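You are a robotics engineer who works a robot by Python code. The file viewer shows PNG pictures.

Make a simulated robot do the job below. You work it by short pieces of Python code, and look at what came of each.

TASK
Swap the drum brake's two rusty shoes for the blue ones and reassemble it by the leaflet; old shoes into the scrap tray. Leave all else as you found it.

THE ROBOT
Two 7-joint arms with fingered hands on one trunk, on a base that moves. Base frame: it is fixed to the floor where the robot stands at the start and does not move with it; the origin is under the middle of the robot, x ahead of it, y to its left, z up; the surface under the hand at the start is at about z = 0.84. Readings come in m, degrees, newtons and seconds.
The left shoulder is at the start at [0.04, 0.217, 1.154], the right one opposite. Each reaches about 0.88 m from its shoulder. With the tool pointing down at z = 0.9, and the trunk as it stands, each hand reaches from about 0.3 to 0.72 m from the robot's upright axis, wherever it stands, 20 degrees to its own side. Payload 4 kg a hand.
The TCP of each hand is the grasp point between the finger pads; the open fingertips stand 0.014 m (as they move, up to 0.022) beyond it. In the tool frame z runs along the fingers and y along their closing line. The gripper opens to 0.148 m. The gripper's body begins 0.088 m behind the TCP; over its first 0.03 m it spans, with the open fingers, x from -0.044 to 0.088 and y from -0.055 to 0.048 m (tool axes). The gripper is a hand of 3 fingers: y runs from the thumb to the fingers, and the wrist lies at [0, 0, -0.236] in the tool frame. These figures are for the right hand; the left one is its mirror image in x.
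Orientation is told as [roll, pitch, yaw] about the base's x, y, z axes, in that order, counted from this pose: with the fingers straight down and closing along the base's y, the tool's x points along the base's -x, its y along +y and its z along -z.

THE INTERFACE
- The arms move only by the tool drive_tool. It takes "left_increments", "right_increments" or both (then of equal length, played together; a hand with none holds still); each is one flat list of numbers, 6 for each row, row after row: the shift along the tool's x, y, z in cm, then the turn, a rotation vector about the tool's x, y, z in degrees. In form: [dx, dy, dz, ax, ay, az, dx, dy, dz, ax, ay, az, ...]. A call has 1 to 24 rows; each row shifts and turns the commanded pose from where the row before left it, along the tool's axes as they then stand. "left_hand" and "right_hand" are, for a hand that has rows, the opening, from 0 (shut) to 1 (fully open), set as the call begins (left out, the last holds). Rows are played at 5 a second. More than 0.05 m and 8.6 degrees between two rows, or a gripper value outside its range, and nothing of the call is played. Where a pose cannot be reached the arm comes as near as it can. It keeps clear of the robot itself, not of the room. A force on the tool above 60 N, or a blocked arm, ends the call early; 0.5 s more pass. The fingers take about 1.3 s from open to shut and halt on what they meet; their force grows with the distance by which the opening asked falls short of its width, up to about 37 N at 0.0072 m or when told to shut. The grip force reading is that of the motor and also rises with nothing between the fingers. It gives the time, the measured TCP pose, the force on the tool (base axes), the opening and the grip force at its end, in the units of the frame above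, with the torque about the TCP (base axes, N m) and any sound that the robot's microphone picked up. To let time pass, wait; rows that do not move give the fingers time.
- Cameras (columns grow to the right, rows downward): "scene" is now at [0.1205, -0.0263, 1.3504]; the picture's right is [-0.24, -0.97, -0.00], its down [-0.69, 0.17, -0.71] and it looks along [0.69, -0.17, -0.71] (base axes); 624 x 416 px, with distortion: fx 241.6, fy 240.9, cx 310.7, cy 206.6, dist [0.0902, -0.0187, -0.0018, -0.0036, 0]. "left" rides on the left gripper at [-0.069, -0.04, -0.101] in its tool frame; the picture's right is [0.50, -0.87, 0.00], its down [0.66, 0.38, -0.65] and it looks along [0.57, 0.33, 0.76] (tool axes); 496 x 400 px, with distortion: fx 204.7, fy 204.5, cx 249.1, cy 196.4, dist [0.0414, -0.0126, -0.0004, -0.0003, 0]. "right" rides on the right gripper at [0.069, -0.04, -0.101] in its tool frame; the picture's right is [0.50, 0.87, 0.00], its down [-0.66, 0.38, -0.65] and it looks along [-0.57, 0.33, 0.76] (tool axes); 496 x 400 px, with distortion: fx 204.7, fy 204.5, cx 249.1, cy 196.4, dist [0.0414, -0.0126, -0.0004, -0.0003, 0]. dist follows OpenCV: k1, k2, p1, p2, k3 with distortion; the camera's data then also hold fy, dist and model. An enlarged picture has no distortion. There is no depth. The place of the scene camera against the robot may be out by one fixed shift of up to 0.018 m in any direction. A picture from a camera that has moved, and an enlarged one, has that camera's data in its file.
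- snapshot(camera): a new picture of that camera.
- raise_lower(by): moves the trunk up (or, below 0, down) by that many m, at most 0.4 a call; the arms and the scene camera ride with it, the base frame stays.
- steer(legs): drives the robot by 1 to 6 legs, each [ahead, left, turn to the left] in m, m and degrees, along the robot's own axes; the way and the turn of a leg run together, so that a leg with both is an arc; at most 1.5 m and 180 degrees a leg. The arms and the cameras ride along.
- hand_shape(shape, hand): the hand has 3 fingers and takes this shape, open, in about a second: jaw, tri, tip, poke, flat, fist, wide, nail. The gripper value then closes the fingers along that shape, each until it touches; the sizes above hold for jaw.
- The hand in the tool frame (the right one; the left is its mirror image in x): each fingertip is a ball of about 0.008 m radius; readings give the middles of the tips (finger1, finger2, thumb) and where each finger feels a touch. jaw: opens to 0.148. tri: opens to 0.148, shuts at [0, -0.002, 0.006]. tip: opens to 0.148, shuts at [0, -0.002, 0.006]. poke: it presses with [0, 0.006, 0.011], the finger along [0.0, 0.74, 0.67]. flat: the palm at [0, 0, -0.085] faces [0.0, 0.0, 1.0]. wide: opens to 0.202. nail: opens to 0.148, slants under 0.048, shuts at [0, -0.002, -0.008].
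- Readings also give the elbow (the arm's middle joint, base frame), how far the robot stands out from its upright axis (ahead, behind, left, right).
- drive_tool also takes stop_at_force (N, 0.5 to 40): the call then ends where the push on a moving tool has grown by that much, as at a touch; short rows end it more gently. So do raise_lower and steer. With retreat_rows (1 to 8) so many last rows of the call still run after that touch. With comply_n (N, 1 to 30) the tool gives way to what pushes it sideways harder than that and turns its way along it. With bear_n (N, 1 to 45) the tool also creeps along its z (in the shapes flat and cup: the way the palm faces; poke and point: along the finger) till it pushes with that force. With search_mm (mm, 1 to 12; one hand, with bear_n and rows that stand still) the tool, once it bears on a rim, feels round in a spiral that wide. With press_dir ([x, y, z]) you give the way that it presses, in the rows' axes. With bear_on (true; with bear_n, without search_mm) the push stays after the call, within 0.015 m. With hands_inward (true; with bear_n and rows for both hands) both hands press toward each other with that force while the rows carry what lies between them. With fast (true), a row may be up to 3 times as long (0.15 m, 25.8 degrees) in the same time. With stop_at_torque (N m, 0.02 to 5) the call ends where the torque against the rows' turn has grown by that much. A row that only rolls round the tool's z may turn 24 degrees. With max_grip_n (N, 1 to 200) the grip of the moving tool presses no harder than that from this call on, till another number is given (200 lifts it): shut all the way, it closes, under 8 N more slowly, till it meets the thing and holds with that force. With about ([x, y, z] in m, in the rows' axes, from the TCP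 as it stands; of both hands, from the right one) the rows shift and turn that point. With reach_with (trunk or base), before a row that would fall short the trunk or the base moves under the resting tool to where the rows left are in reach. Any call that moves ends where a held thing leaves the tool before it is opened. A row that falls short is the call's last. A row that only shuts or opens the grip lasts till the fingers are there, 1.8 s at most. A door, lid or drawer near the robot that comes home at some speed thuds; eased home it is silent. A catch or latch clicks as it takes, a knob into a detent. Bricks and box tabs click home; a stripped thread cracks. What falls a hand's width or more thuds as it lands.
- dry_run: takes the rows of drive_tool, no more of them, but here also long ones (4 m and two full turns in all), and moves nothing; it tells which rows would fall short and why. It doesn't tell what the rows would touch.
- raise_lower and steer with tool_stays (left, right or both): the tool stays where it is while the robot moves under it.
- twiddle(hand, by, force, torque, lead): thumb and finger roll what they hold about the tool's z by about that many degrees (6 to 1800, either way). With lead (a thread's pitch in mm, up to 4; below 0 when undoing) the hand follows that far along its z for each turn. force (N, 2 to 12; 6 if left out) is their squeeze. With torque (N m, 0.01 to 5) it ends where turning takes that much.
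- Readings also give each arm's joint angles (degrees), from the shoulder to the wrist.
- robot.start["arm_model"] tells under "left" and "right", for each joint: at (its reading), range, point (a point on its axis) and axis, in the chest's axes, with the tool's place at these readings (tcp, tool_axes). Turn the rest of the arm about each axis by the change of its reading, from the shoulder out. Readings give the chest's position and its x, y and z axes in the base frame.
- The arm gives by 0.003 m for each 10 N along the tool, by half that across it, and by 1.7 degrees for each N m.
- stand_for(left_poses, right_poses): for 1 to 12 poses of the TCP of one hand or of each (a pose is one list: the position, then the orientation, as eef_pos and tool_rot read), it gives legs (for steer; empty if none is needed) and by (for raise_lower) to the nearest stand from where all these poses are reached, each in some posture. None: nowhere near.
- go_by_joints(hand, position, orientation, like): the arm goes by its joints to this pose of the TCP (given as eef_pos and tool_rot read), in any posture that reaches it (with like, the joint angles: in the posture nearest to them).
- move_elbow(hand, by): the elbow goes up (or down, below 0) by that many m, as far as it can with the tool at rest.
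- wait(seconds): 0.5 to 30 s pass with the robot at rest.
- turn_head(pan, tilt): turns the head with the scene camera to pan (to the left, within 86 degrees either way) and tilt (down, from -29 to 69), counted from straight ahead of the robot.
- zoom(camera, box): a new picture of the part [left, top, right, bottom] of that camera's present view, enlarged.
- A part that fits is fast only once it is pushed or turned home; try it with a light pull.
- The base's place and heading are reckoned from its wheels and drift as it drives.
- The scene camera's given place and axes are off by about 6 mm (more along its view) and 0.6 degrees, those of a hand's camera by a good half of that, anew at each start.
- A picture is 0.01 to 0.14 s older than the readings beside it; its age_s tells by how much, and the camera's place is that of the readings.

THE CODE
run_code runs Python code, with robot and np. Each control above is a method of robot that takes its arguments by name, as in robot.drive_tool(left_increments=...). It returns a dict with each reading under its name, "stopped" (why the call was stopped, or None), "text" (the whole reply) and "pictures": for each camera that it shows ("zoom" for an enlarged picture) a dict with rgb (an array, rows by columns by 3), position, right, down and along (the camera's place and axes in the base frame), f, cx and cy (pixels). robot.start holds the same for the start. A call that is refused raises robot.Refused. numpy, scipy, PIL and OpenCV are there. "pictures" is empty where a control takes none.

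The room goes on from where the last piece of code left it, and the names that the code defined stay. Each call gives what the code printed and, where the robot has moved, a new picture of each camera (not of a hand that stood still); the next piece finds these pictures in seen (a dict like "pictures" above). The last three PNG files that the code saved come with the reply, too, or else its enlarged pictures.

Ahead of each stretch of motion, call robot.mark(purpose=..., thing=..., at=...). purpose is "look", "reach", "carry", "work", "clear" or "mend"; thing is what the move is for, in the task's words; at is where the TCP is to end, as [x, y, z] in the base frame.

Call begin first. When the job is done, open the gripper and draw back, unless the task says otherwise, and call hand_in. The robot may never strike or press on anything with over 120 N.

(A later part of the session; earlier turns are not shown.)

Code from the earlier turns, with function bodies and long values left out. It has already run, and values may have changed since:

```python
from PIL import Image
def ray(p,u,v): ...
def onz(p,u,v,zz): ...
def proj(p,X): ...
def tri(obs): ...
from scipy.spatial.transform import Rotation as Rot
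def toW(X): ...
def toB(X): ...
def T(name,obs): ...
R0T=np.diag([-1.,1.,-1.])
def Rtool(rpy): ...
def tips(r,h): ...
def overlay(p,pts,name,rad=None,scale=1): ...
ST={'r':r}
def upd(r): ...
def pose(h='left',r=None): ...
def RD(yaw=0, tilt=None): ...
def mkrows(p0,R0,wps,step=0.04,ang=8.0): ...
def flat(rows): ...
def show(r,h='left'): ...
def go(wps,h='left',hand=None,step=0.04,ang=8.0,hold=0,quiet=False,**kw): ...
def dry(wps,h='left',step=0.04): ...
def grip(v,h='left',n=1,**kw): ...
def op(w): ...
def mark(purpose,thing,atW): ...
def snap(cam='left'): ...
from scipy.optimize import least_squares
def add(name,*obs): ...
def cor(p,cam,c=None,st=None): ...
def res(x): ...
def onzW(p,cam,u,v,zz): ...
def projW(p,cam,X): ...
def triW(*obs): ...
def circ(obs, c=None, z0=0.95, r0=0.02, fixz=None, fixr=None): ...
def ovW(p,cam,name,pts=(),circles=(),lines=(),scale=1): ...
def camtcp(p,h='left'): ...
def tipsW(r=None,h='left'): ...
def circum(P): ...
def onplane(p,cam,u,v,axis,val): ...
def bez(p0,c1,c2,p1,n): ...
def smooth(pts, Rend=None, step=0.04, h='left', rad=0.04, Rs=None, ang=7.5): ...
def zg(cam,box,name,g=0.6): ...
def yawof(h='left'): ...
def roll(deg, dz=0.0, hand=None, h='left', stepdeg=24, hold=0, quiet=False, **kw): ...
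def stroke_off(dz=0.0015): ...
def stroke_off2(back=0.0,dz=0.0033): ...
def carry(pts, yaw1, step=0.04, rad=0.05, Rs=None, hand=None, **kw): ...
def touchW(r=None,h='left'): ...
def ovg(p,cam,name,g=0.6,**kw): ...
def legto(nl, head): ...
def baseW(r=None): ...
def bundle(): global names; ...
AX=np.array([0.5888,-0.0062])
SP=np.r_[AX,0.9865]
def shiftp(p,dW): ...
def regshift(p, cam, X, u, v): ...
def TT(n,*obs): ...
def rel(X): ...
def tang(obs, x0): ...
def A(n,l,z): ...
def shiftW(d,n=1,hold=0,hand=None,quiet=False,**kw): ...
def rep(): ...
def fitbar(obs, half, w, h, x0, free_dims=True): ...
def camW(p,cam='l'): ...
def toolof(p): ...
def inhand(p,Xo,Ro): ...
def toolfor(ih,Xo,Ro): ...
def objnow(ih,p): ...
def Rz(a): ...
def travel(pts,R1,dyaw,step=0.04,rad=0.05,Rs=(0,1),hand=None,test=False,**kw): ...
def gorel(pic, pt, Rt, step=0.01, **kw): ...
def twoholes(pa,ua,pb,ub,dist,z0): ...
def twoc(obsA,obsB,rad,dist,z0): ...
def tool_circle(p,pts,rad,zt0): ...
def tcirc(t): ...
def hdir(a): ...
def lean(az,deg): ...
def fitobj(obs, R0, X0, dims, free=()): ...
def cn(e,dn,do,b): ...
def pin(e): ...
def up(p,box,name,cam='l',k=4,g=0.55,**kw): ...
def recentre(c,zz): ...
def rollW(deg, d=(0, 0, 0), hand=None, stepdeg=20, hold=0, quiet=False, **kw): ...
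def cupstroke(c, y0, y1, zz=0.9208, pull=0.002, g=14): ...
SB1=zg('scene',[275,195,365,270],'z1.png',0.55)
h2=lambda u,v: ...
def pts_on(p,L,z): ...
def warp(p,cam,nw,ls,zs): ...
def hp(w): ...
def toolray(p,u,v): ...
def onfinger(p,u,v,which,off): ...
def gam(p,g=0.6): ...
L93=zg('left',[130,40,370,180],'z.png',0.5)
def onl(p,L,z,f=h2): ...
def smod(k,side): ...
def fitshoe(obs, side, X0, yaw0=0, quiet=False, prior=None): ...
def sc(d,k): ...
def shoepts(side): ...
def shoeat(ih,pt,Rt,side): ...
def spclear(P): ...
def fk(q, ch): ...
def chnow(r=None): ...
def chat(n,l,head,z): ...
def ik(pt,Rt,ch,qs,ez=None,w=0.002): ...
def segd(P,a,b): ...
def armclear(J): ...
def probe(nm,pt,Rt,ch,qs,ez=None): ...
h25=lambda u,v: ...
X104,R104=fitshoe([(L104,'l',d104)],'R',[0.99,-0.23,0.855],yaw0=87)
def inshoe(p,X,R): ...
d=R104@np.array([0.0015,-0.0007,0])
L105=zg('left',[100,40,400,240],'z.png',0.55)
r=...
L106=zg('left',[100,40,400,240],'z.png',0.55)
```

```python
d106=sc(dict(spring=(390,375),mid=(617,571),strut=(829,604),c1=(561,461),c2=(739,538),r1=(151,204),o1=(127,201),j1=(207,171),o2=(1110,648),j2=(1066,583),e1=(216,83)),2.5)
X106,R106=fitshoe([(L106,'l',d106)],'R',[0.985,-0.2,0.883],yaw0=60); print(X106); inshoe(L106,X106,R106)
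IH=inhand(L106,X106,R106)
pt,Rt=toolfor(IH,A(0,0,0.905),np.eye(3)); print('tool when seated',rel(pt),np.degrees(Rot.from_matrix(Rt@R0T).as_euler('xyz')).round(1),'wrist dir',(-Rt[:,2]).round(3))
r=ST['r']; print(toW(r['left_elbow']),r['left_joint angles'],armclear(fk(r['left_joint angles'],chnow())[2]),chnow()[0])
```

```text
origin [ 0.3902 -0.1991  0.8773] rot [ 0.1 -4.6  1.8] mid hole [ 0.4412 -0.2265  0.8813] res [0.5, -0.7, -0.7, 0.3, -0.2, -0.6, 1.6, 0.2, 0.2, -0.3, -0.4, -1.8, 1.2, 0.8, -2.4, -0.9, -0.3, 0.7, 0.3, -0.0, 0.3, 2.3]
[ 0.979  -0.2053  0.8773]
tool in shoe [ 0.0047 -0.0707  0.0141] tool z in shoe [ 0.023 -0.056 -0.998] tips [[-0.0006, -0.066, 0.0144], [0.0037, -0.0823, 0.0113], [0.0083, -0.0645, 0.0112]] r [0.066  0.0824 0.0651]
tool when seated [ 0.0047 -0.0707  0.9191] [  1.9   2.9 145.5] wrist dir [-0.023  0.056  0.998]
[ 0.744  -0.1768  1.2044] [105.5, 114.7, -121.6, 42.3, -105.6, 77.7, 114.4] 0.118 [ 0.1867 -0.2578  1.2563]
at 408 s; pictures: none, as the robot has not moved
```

```python
r=upd(robot.raise_lower(by=0.06)); show(r)
p,R=pose(); Rseat=toolfor(IH,A(0,0,0.905),np.eye(3))[1]
r=travel([[0.97,-0.25,0.995],[0.85,-0.27,1.0]],Rz(15)@Rseat,-47,rad=0.05,step=0.035); rep()
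print(toW(r['left_elbow']),r['left_joint angles'],armclear(fk(r['left_joint angles'],chnow())[2]),chnow()[0])
if not r['stopped'] and toW(r['left_elbow'])[2]>1.22:
    leg=legto([0.14,-0.05],-90); print(leg)
    r=upd(robot.steer(legs=[leg])); show(r); print(baseW())
```

```text
left t 409.6 W [ 1.0434 -0.2353  0.9568] rpy [   3.9    6.9 -152.5] F [-0.6 -0.3 -1. ] M [-0.03 -0.    0.  ] w 0.0123 g 30.0 stop None
    {'left_touch': [[-0.0224, 0.0121, -0.0022], [0.0035, 0.0058, 0.0034], None]}
left t 411.8 W [ 0.8481 -0.2691  1.0011] rpy [  2.1   3.2 160.2] F [ 0.   0.8 -2. ] M [-0.04  0.02  0.04] w 0.0123 g 30.3 stop None
    {'left_touch': [None, [0.0038, 0.0061, 0.0036], None], "left joints allow a turn about the tool's z of": [280.0, -100.0]}
tips [[0.2531, -0.2596, 1.0014], [0.2619, -0.2732, 0.9973], [0.2613, -0.256, 0.9981]] touch [[0.261, -0.2701, 0.9979]]
[ 0.6744 -0.0544  1.3347] [82.4, 136.9, -104.5, 105.1, -111.9, 77.6, 105.9] 0.223 [ 0.1874 -0.2579  1.3088]
[-0.20625787343675223, -0.04555958101172729, -0.10000000000000853]
left t 414.2 W [ 0.8047 -0.0651  1.0003] rpy [  2.    3.  160.2] F [ 0.1  0.  -1.5] M [-0.03 -0.01  0.  ] w 0.0122 g 30.0 stop None
    {'left_touch': [None, [0.0041, 0.006, 0.0043], None]}
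[  0.1404  -0.0522 -90.2   ]
at 414 s; pictures: scene, right, left
```

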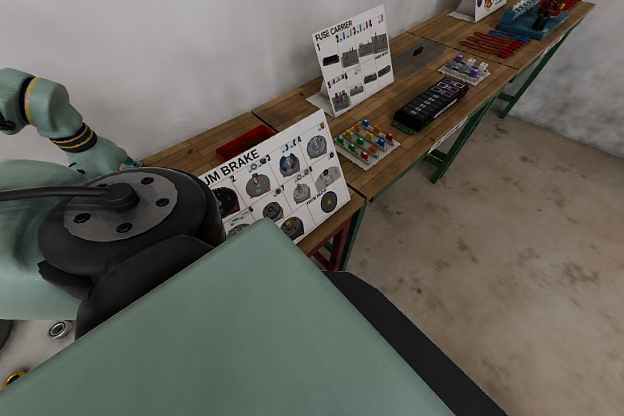

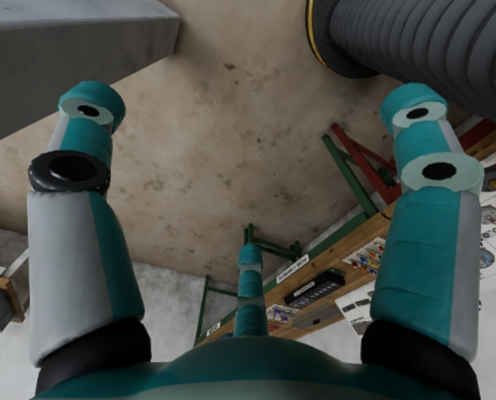

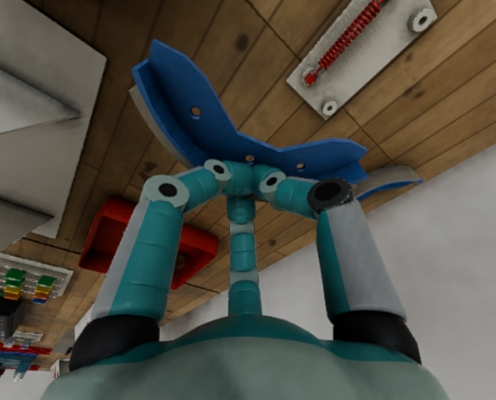

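```python
leg=legto([0.136,0.003],-44.4); print(leg)
r=upd(robot.steer(legs=[leg],tool_stays='left')); show(r); print(baseW(),toW(r['left_elbow']),r['left_joint angles'],chnow()[0])
S107=zg('scene',[275,195,365,270],'z1.png',0.55); S107f=seen['scene']
ovg(S107,'s','z1.png',0.55,pts=[SP,A(0.0016,-0.0579,0.921),A(-0.0006,0.0583,0.921)],scale=2)
```

```text
[-0.05403034751273006, 0.017733452390219447, 45.8]
left t 421.1 W [ 0.8039 -0.0714  1.0008] rpy [  1.9   2.8 160. ] F [ 0.1 -0.4 -2.4] M [ 0.   -0.03  0.  ] w 0.0122 g 30.2 stop None
    {'left_touch': [None, [0.0034, 0.0066, 0.0038], None]}
[  0.1332   0.0064 -44.7   ] [0.6775 0.1927 1.2852] [84.0, 59.7, -94.0, 86.1, -121.0, 92.2, 114.3] [ 0.1395 -0.0008  1.3086]
at 421 s; pictures: scene, right, left, z1.png
```

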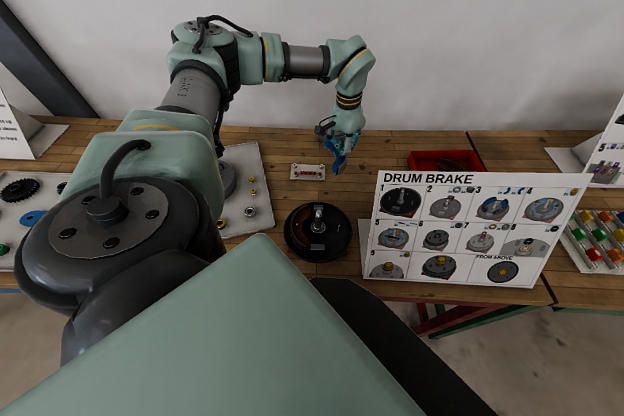

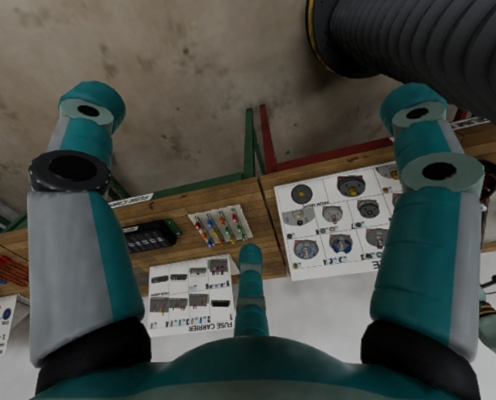

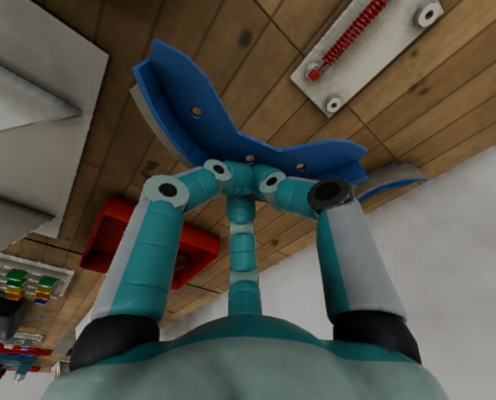

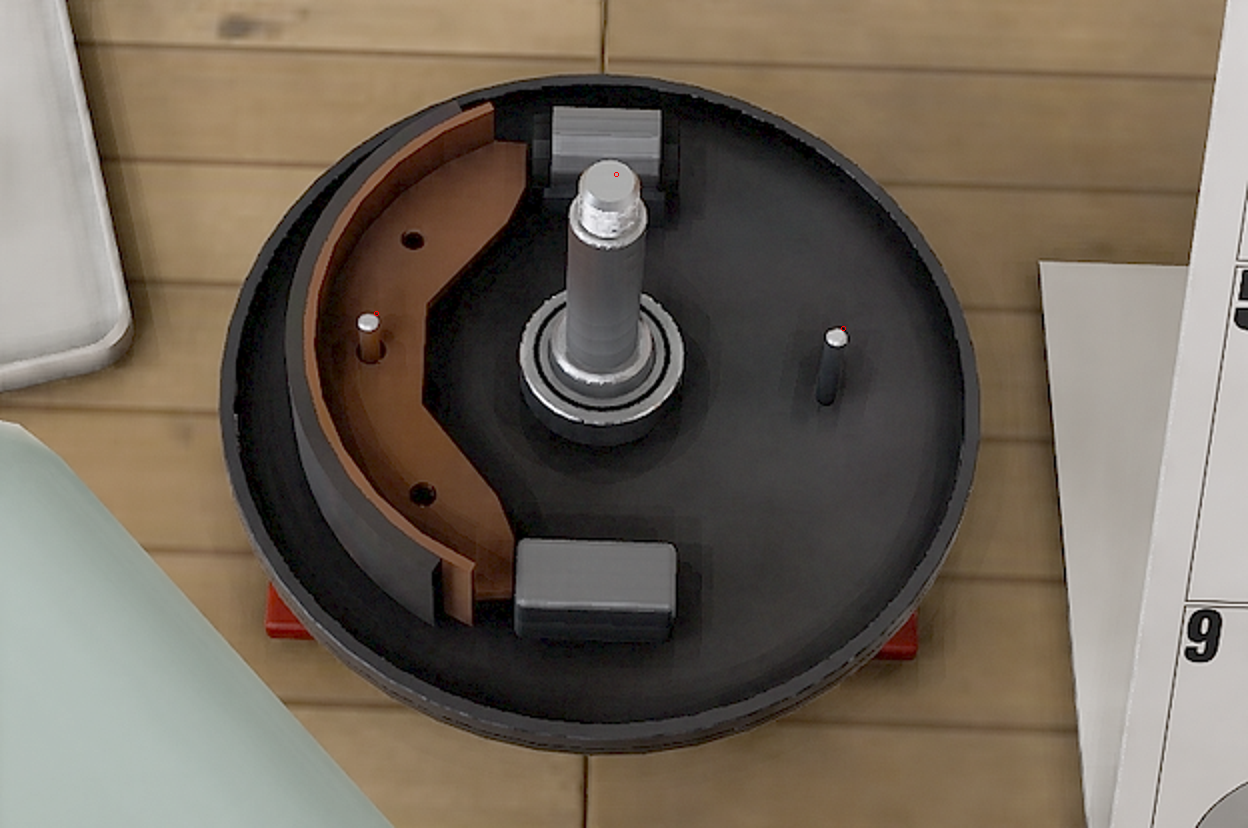

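```python
a=np.array([onzW(SB1,'s',*h2(*uv),z) for uv,z in (((400,344),0.921),((865,365),0.921),((642,209),0.9865))])
b=np.array([onzW(S107,'s',*h2(*uv),z) for uv,z in (((368,321),0.921),((836,336),0.921),((610,181),0.9865))])
print((b-a).round(4), np.degrees(np.arctan2(*(a[0]-a[1])[[0,1]]*[-1,1])), np.degrees(np.arctan2(*(b[0]-b[1])[[0,1]]*[-1,1])))
AX0=AX.copy(); AX=AX+(b-a).mean(0)[:2]; SP=np.r_[AX,0.9865]; print(AX)
BY=1.3
pt,Rt=toolfor(IH,A(0.0005,0,0.905),Rz(BY+0.6)); print(rel(pt))
W1=[];p,R=pose()
path=[([0.19,0.002,0.080],14),([0.16,0.002,0.078],13),([0.125,0.001,0.073],12),([0.09,0,0.066],10),([0.06,-0.001,0.058],8),([0.035,-0.001,0.051],5),([0.017,-0.0005,0.046],2.5),([0.005,0,0.042],0.7),([0,0,0.039],0)]
for dp,dy in path:
    P=shoeat(IH,pt+dp,Rz(dy)@Rt,'R'); print(dp,round(spclear(P),4),P[:,2].min().round(4)); W1.append((pt+dp,Rz(dy)@Rt,0.04))
r=go(W1,hold=1); rep()
L108=zg('left',[100,0,400,240],'z.png',0.55); Image.fromarray(gam(L108,0.5)).resize((1240,985),Image.LANCZOS).save('z.png')
```

```text
[[-0.0006  0.0012  0.    ]
 [-0.      0.0012  0.    ]
 [-0.0006  0.0009  0.    ]] 0.7758208782097229 1.0389500792520818
[ 0.5884 -0.0051]
[ 0.0075 -0.0705  0.9191]
[0.19, 0.002, 0.08] 0.1138 0.968
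[0.16, 0.002, 0.078] 0.0858 0.966
[0.125, 0.001, 0.073] 0.0555 0.961
[0.09, 0, 0.066] 0.0314 0.954
[0.06, -0.001, 0.058] 0.0252 0.946
[0.035, -0.001, 0.051] 0.0233 0.939
[0.017, -0.0005, 0.046] 0.0279 0.934
[0.005, 0, 0.042] 0.0325 0.93
[0, 0, 0.039] 0.0347 0.927
left t 424.1 W [ 0.5951 -0.075   0.9574] rpy [  2.1   3.  147.5] F [ 0.1  0.1 -2. ] M [-0.02 -0.01 -0.01] w 0.0122 g 30.2 stop None
    {'left_touch': [None, [0.0037, 0.006, 0.0048], None], "left joints allow a turn about the tool's z of": [340.0, -50.0]}
tips [[0.0021, -0.0636, 0.9585], [0.0069, -0.0806, 0.9536], [0.01, -0.0637, 0.9544]] touch [[0.0067, -0.0773, 0.953]]
at 424 s; pictures: scene, left, z.png
```

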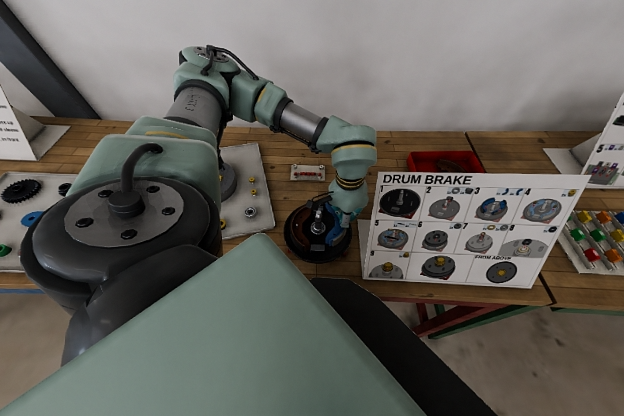

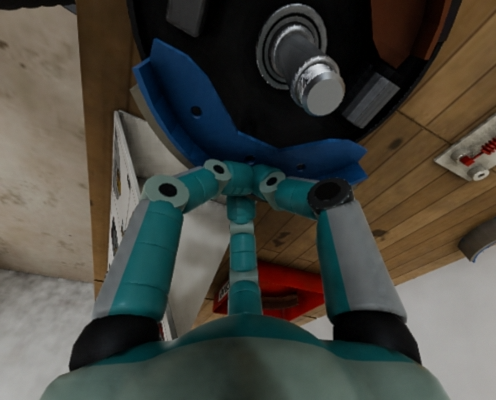

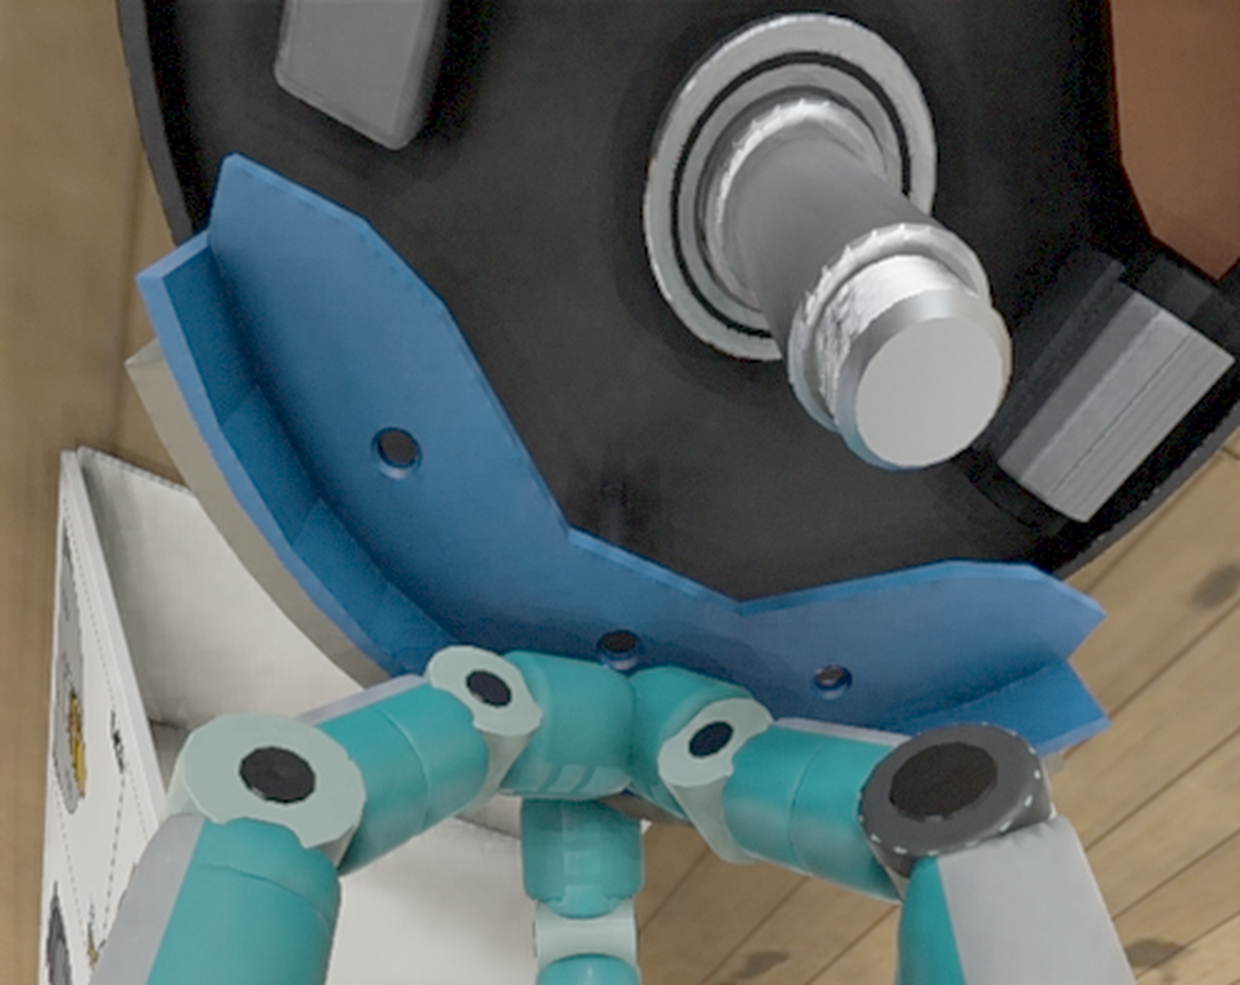

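```python
def regbrake(p,top,ring=(),extra=()):
    # camera shift so that the spindle top and the inner bearing's ring fall where they are known to be
    def f(x):
        q=shiftp(p,x); out=list((onzW(q,'l',*top,0.9865)[:2]-AX)*1000*2) if top is not None else []
        out+=[(np.linalg.norm(onzW(q,'l',u,v,0.9095)[:2]-AX)-0.0200)*1000 for u,v in ring]
        for X,uv in extra: out+=list((onzW(q,'l',*uv,X[2])[:2]-X[:2])*1000*2)
        return out+[x[2]*400]
    s=least_squares(f,np.zeros(3),x_scale=0.001); print('reg',(s.x*1000).round(1),np.round(s.fun,1).tolist()); return shiftp(p,s.x)
# check of the ring's size on the earlier picture
q93=regbrake(L93,h2(486,341),[h2(*uv) for uv in ((328,70),(639,75),(350,170),(618,170))])
print('pin R',rel(onzW(q93,'l',*h2(492,528),0.921)))
q108=regbrake(L108,h25(930,390),[h25(*uv) for uv in ((644,210),(808,14),(936,160),(690,75),(690,322),(760,359),(905,70))])
d108=sc(dict(spring=(397,452),mid=(620,649),strut=(832,681),c1=(568,539),c2=(743,614),r1=(160,280),o1=(137,276),j1=(213,243),o2=(1110,724),j2=(1066,659),e1=(225,160)),2.5)
X108,R108=fitshoe([(q108,'l',d108)],'R',A(0,0,0.944)); inshoe(q108,X108,R108)
print('anchor corners',rel(onl(q108,[(400,148),(278,80)],0.909,h25)),'cyl',rel(onl(q108,[(1088,520),(1232,357)],0.918,h25)))
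```

```text
reg [-1.8 -0.6 -0.6] [0.2, 0.0, 0.3, 0.1, 0.2, 0.0, -0.2]
pin R [ 0.0011 -0.0574  0.921 ]
reg [ 0.9 -0.  -0.8] [0.0, 0.4, 0.4, -0.2, 0.4, 0.3, 0.0, 0.6, -0.3, -0.3]
origin [ 0.002  -0.0005  0.9415] rot [-0.2  0.9  1.6] mid hole [ 0.0036 -0.0584  0.9417] res [0.3, -0.7, -0.1, -0.1, -0.4, -0.7, 1.2, -0.1, 0.4, 0.1, -0.1, -2.0, 1.0, 0.9, -2.0, 0.4, -0.2, 0.7, 0.1, 0.2, -0.0, 1.3]
tool in shoe [ 0.0041 -0.0713  0.0143] tool z in shoe [ 0.037 -0.054 -0.998] tips [[-0.0003, -0.0648, 0.0154], [0.0041, -0.0819, 0.0104], [0.0077, -0.0651, 0.0114]] r [0.0648 0.082  0.0655]
anchor corners [[-0.0509 -0.0194  0.909 ]
 [-0.0674 -0.0199  0.909 ]] cyl [[ 0.0696 -0.0127  0.918 ]
 [ 0.0681  0.0155  0.918 ]]
at 424 s; pictures: none, as the robot has not moved
```

```python
PINR=np.array([0.0011,-0.0576]); PINL=np.array([-0.0011,0.0580])
ih=inhand(q108,X108,R108)
def seatpose(side,zweb,dyaw=0.5):
    R=Rz(1.15+(dyaw if side=='R' else -dyaw)); pn=PINR if side=='R' else PINL
    return A(pn[0],pn[1],zweb)-R@smod('mid',side),R
Xs,Rs=seatpose('R',0.9285)
pt,Rt=toolfor(ih,Xs,Rs)
mark('work','right blue shoe',pt-[0,0,0.0235])
r=gorel(q108,pt,Rt,step=0.006,stop_at_force=3)
if not r['stopped']:
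    r=shiftW([0,0,-0.009],n=6,stop_at_force=3); rep()
L109=zg('left',[100,0,400,240],'z.png',0.55); Image.fromarray(gam(L109,0.5)).resize((1240,985),Image.LANCZOS).save('z.png')
```

```text
left t 425.2 W [ 0.5943 -0.0731  0.9459] rpy [  1.6   3.6 147.4] F [ 0.4  0.6 -2.1] M [-0.05 -0.    0.  ] w 0.0122 g 30.7 stop None
    {'left_touch': [None, [0.0043, 0.0063, 0.0033], None], "left joints allow a turn about the tool's z of": [340.0, -50.0]}
left t 427.2 W [ 0.593  -0.0736  0.9378] rpy [  1.6   3.6 147.3] F [ 0.5 -1.  -1.2] M [-0.03 -0.08 -0.03] w 0.0122 g 30.0 stop stopped in row 6 (left hand): the force on the tool changed by as much as was asked; the commanded pose now lies on the row's line, as far along as the tool got
    {'left_touch': [None, [0.0043, 0.0063, 0.0043], None], "left joints allow a turn about the tool's z of": [340.0, -50.0], 'stopped in row 6 (left hand)': "the force on the tool changed by as much as was asked; the commanded pose now lies on the row's line, as far along as the tool got"}
tips [[-0.0, -0.0621, 0.9389], [0.0048, -0.0791, 0.934], [0.008, -0.0622, 0.9349]] touch [[0.0049, -0.0763, 0.934]]
at 427 s; pictures: scene, left, z.png
```

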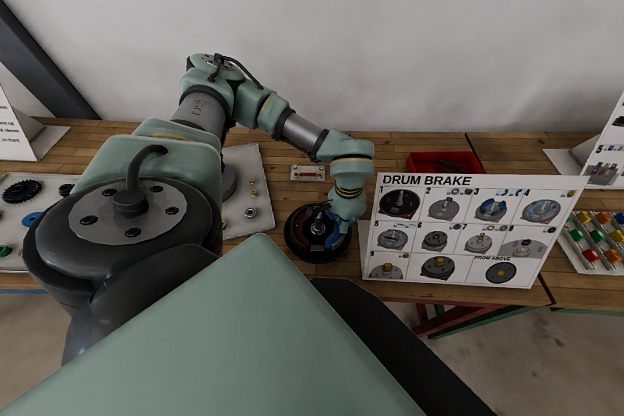

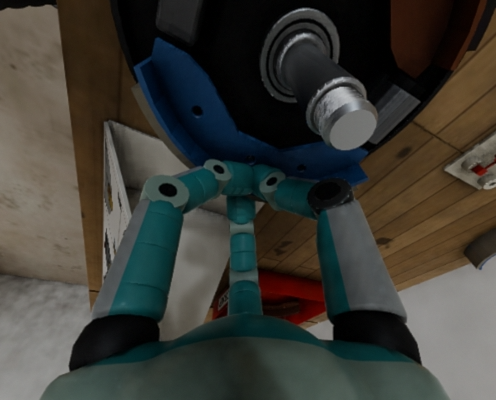

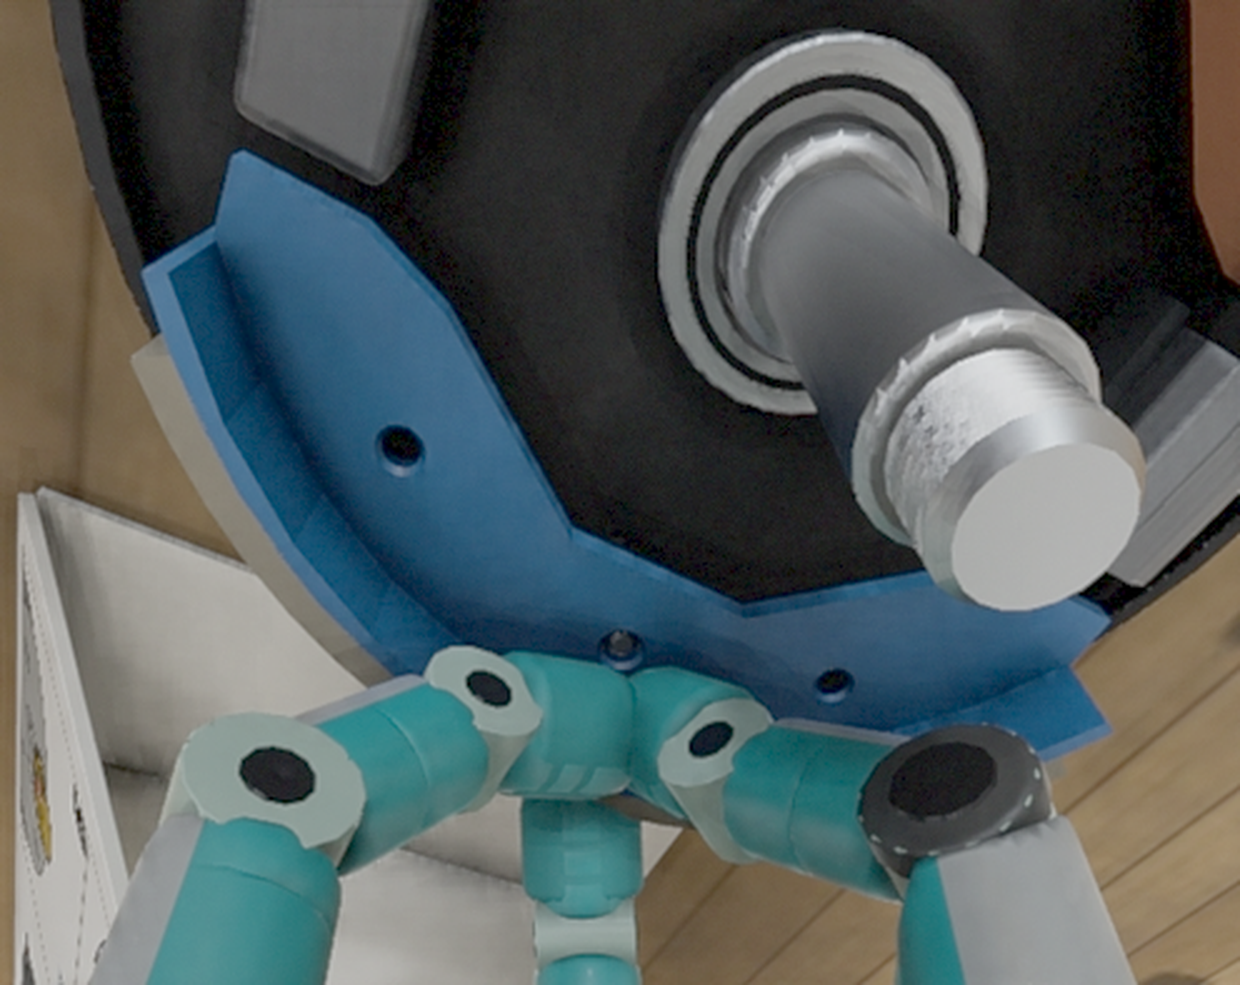

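```python
L109b=zg('left',[228,138,274,176],'z.png',0.4)
q109=regbrake(L109,h25(1046,527),[h25(*uv) for uv in ((658,250),(845,30),(987,190),(715,95),(700,368),(790,413),(950,85))])
d109=sc(dict(spring=(400,450),mid=(621,650),strut=(833,685),c1=(571,538),c2=(746,616),r1=(168,277),o1=(143,272),j1=(218,241),o2=(1112,732),j2=(1069,666),e1=(232,158)),2.5)
X109,R109=fitshoe([(q109,'l',d109)],'R',A(0,0,0.924)); inshoe(q109,X109,R109)
print('e',[rel(X109+R109@smod(k,'R')) for k in ('e1','e2')])
ovg(shiftp(L109b,toW(q109['position'])-toW(L109['position'])),'l','z.png',0.4,circles=[(AX[0]+PINR[0],AX[1]+PINR[1],0.921,0.002)],scale=2)
```

```text
reg [-0.6 -1.2 -1.2] [0.1, 0.6, 0.3, -0.0, 0.3, 0.3, 0.4, 0.8, -0.3, -0.5]
origin [ 0.0008 -0.0002  0.9218] rot [ 0.1 -0.7  1.1] mid hole [ 0.002  -0.0582  0.9218] res [0.7, -0.6, 0.2, -0.2, -0.1, -0.9, 1.1, 0.5, -0.1, 0.3, -1.0, -2.2, 0.9, 1.1, -1.2, 0.1, -0.3, 0.5, 0.0, 0.1, 0.2, 1.3]
tool in shoe [ 0.0041 -0.0711  0.0143] tool z in shoe [ 0.024 -0.06  -0.998] tips [[-0.0004, -0.0647, 0.0154], [0.0041, -0.0818, 0.0105], [0.0076, -0.0649, 0.0113]] r [0.0647 0.0819 0.0654]
e [array([-0.0642, -0.022 ,  0.921 ]), array([ 0.0667, -0.0194,  0.9226])]
at 427 s; pictures: z.png
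```

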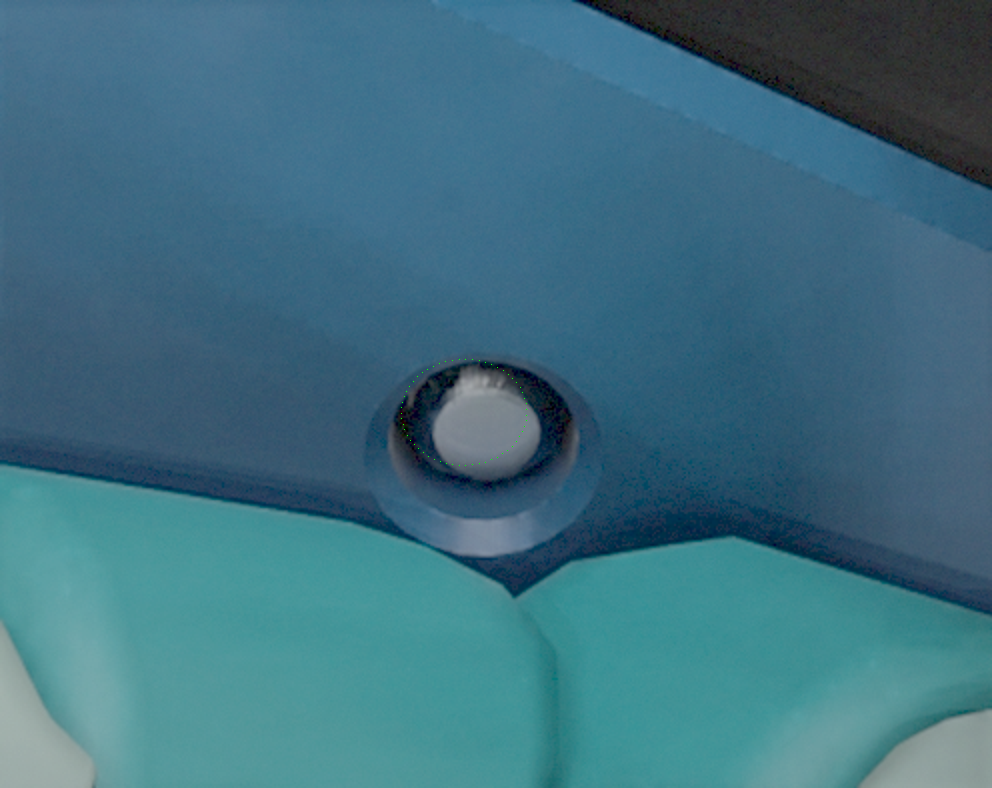

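```python
r=shiftW([0,0,-0.019],n=8,stop_at_force=7); rep()
L110=zg('left',[100,0,400,240],'z.png',0.55); Image.fromarray(gam(L110,0.5)).resize((1240,985),Image.LANCZOS).save('z.png')
S110=zg('scene',[285,190,365,265],'s.png',0.55)
```

```text
left t 429.4 W [ 0.5931 -0.0762  0.9198] rpy [  1.6   3.5 147.5] F [ 0.2 -4.5  1. ] M [-0.01  0.05  0.04] w 0.0124 g 30.0 stop None
    {'left_touch': [None, [0.0042, 0.0054, 0.0043], [-0.0002, -0.0041, 0.0045]], "left joints allow a turn about the tool's z of": [340.0, -50.0]}
tips [[0.0014, -0.0659, 0.9202], [0.0054, -0.0836, 0.9166], [0.0084, -0.0661, 0.9172]] touch [[0.0055, -0.0782, 0.9159], [0.0069, -0.0678, 0.9152]]
at 429 s; pictures: scene, left, z.png, s.png
```

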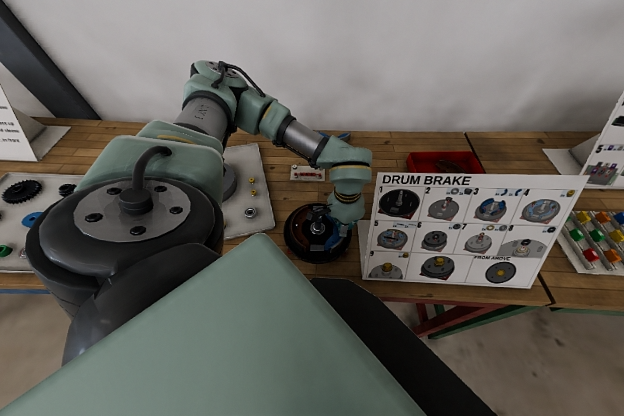

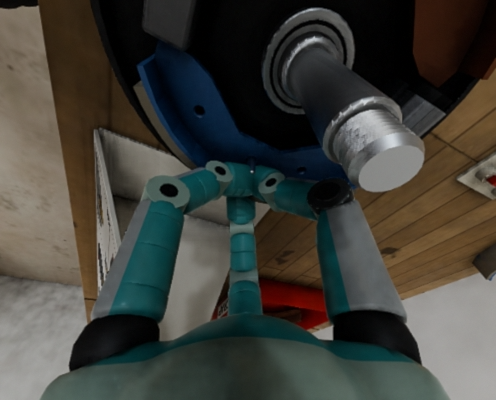

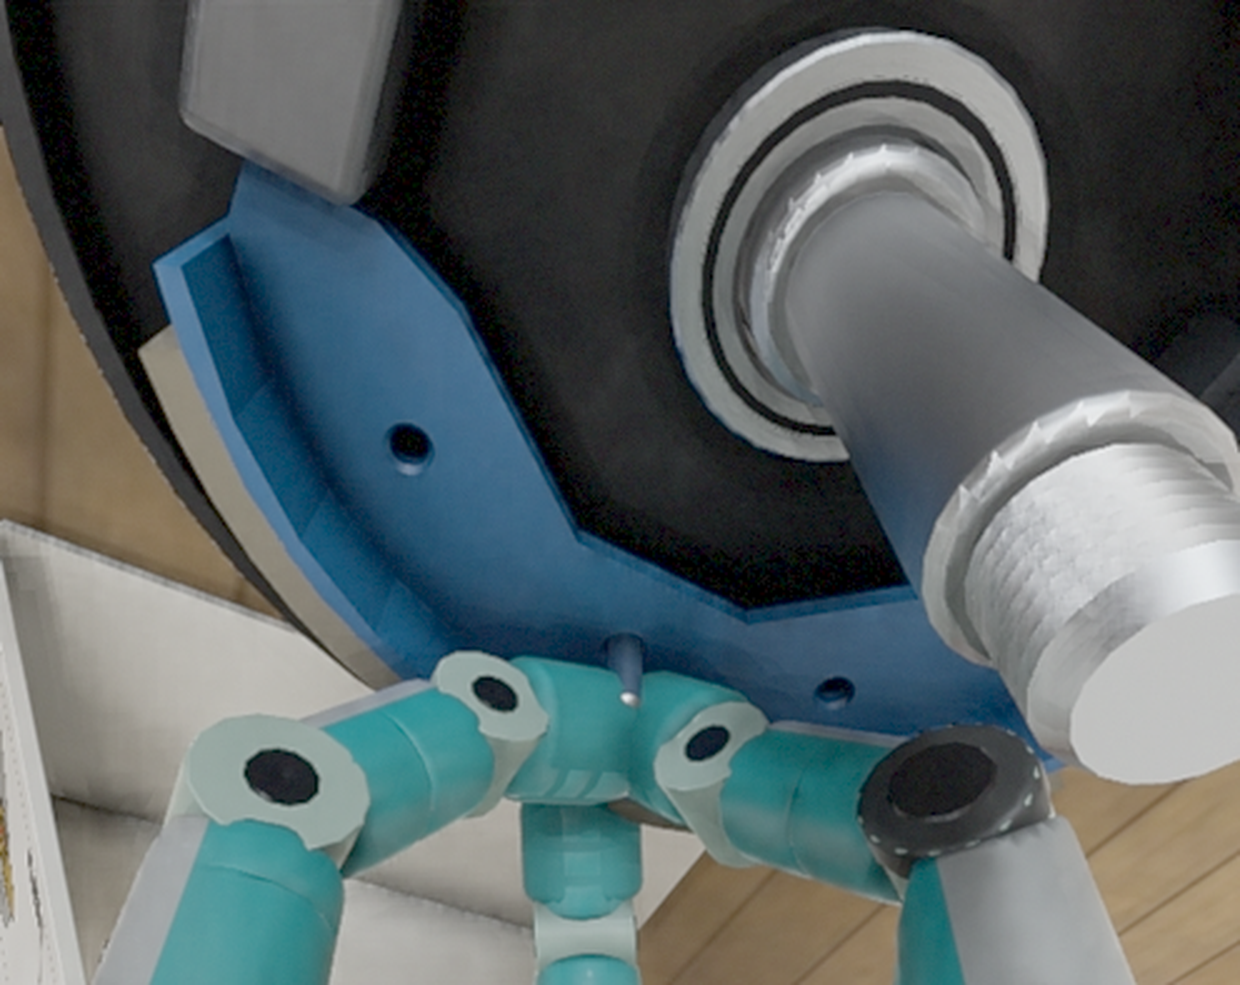

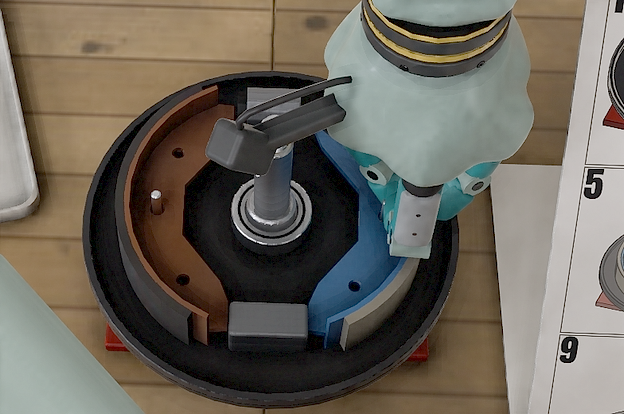

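```python
r=shiftW([0,0,-0.003],n=3,stop_at_force=7); rep()
p,R=pose()
mark('clear','right blue shoe',p+[0,0,0.04])
r=rollW(22,[-0.002,0.0025,0.003],hand=op(0.03),stepdeg=7,hold=1); rep()
if len(touchW())==0 or np.linalg.norm(r['left_ft_force'])<3:
    r=go([(pose()[0]+[0,0,0.008],None,0.004),(pose()[0]+[0.003,0.001,0.036],None,0.014)]); rep()
L111=zg('left',[110,30,390,200],'z.png',0.55); Image.fromarray(gam(L111,0.5)).resize((1240,985),Image.LANCZOS).save('z.png')
S111=zg('scene',[275,195,365,270],'s.png',0.55)
```

```text
left t 430.2 W [ 0.5928 -0.0766  0.9189] rpy [  1.6   3.7 147.4] F [ 1.5 -2.8  6.8] M [ 0.02  0.08 -0.01] w 0.0124 g 30.1 stop None
    {'left_touch': [None, [0.0034, 0.0064, 0.004], [-0.0006, -0.0044, 0.0041]], "left joints allow a turn about the tool's z of": [340.0, -50.0]}
tips [[0.0011, -0.0663, 0.9193], [0.0049, -0.0834, 0.9148], [0.0081, -0.0665, 0.9163]] touch [[0.004, -0.0789, 0.9153], [0.0064, -0.0677, 0.9146]]
left t 431.6 W [ 0.5906 -0.0703  0.9203] rpy [ -0.1   3.6 125.3] F [ 0.3 -0.4  6.6] M [0.08 0.09 0.04] w 0.0326 g 4.0 stop None
    {'left_touch': [[-0.0204, 0.0064, 0.0139], None, None], "left joints allow a turn about the tool's z of": [320.0, -70.0]}
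tips [[-0.0188, -0.0546, 0.9145], [0.0037, -0.0888, 0.9158], [0.0211, -0.0521, 0.9143]] touch [[-0.0143, -0.053, 0.9051]]
at 432 s; pictures: scene, left, z.png, s.png
```

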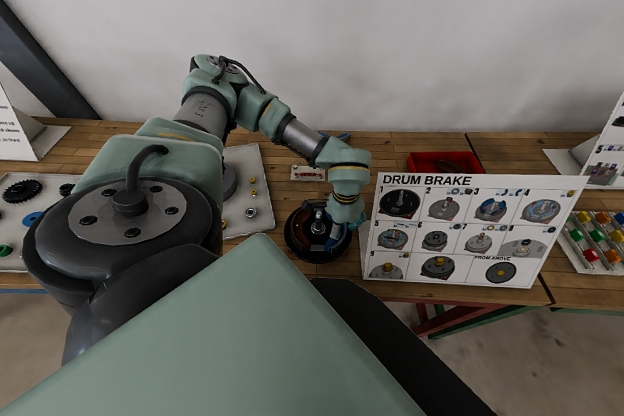

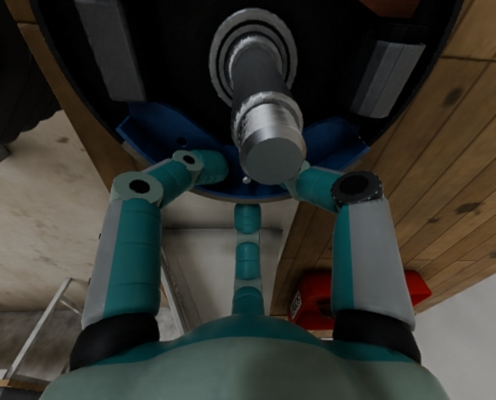

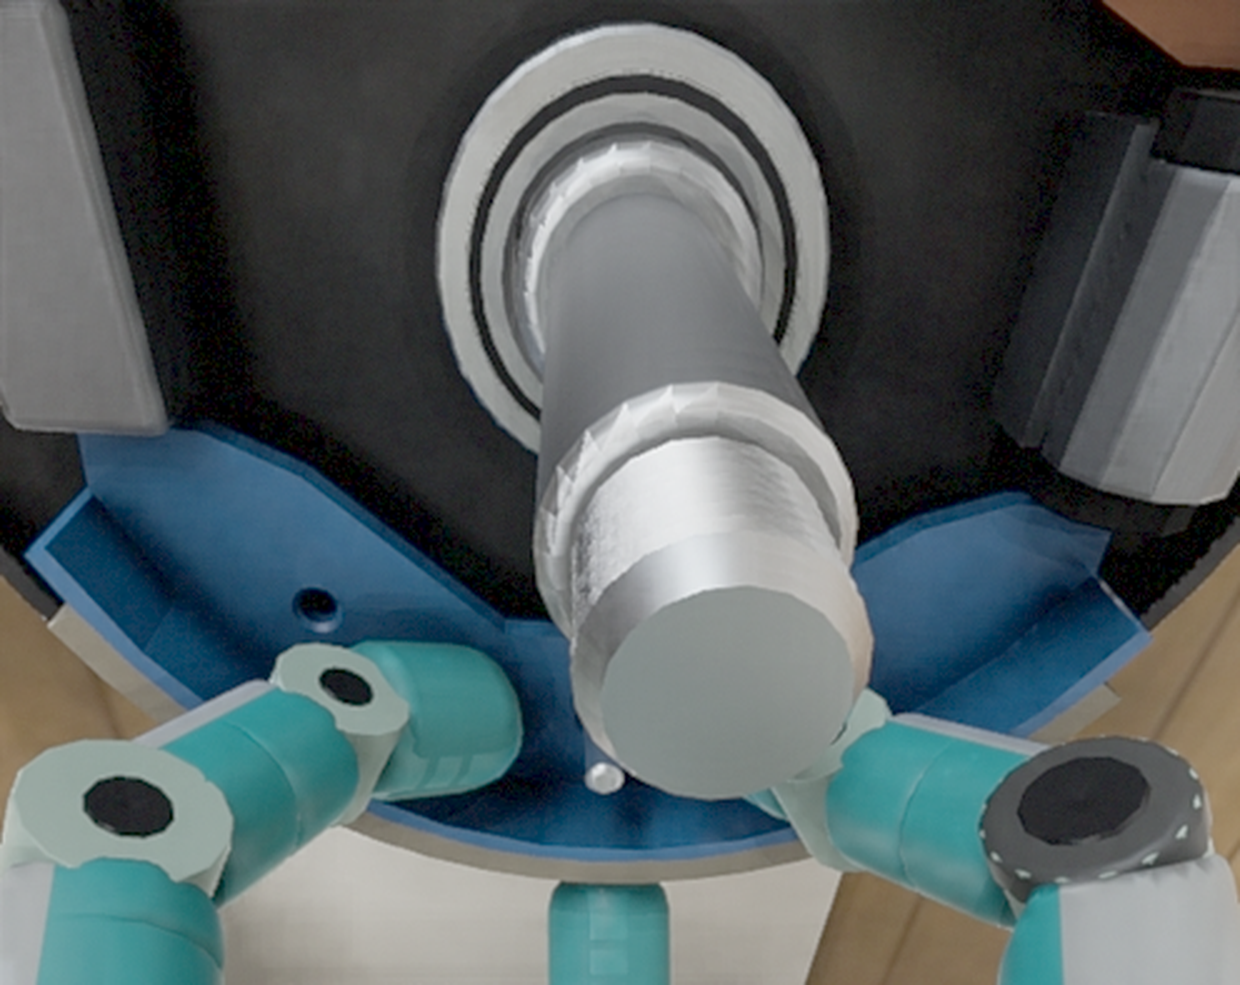

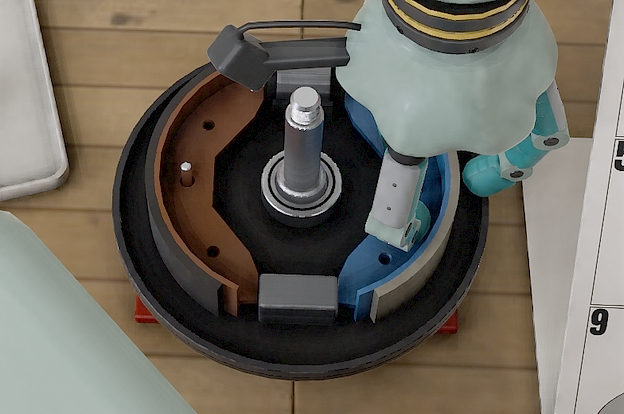

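```python
p,R=pose()
r=shiftW([0,0,0.008],n=2,quiet=True)
TL=A(-0.0014,0.0680,0.922)
mark('reach','left rusty shoe',TL)
pts=[[p[0],p[1],1.012],[TL[0]+0.012,TL[1]-0.01,1.014],[TL[0],TL[1],0.99],[TL[0],TL[1],0.948]]
print(travel(pts,RD(61),61-yawof(),rad=0.03,Rs=(0.25,0.8),test=True))
r=travel(pts,RD(61),61-yawof(),rad=0.03,Rs=(0.25,0.8),hand=op(0.036),hold=1); rep()
L112=zg('left',[100,0,400,240],'z.png',0.55); Image.fromarray(gam(L112,0.5)).resize((1240,985),Image.LANCZOS).save('z.png')
S112=zg('scene',[275,195,365,270],'s.png',0.55)
```

```text
every row is in reach
left fingertips at the last pose, as now bent (base frame): [[0.574, -0.15, 0.941], [0.541, -0.174, 0.94], [0.58, -0.188, 0.94]]
left t 437.0 W [0.5879 0.0637 0.9441] rpy [ 0.2  0.1 60.9] F [-0.1  0.4  0.8] M [-0.02  0.01  0.01] w 0.0358 g 0.1 stop None
    {"left joints allow a turn about the tool's z of": [230.0, -120.0]}
tips [[-0.0009, 0.0948, 0.9378], [-0.0232, 0.0543, 0.9386], [0.0229, 0.0557, 0.938]] touch []
at 437 s; pictures: scene, left, z.png, s.png
```

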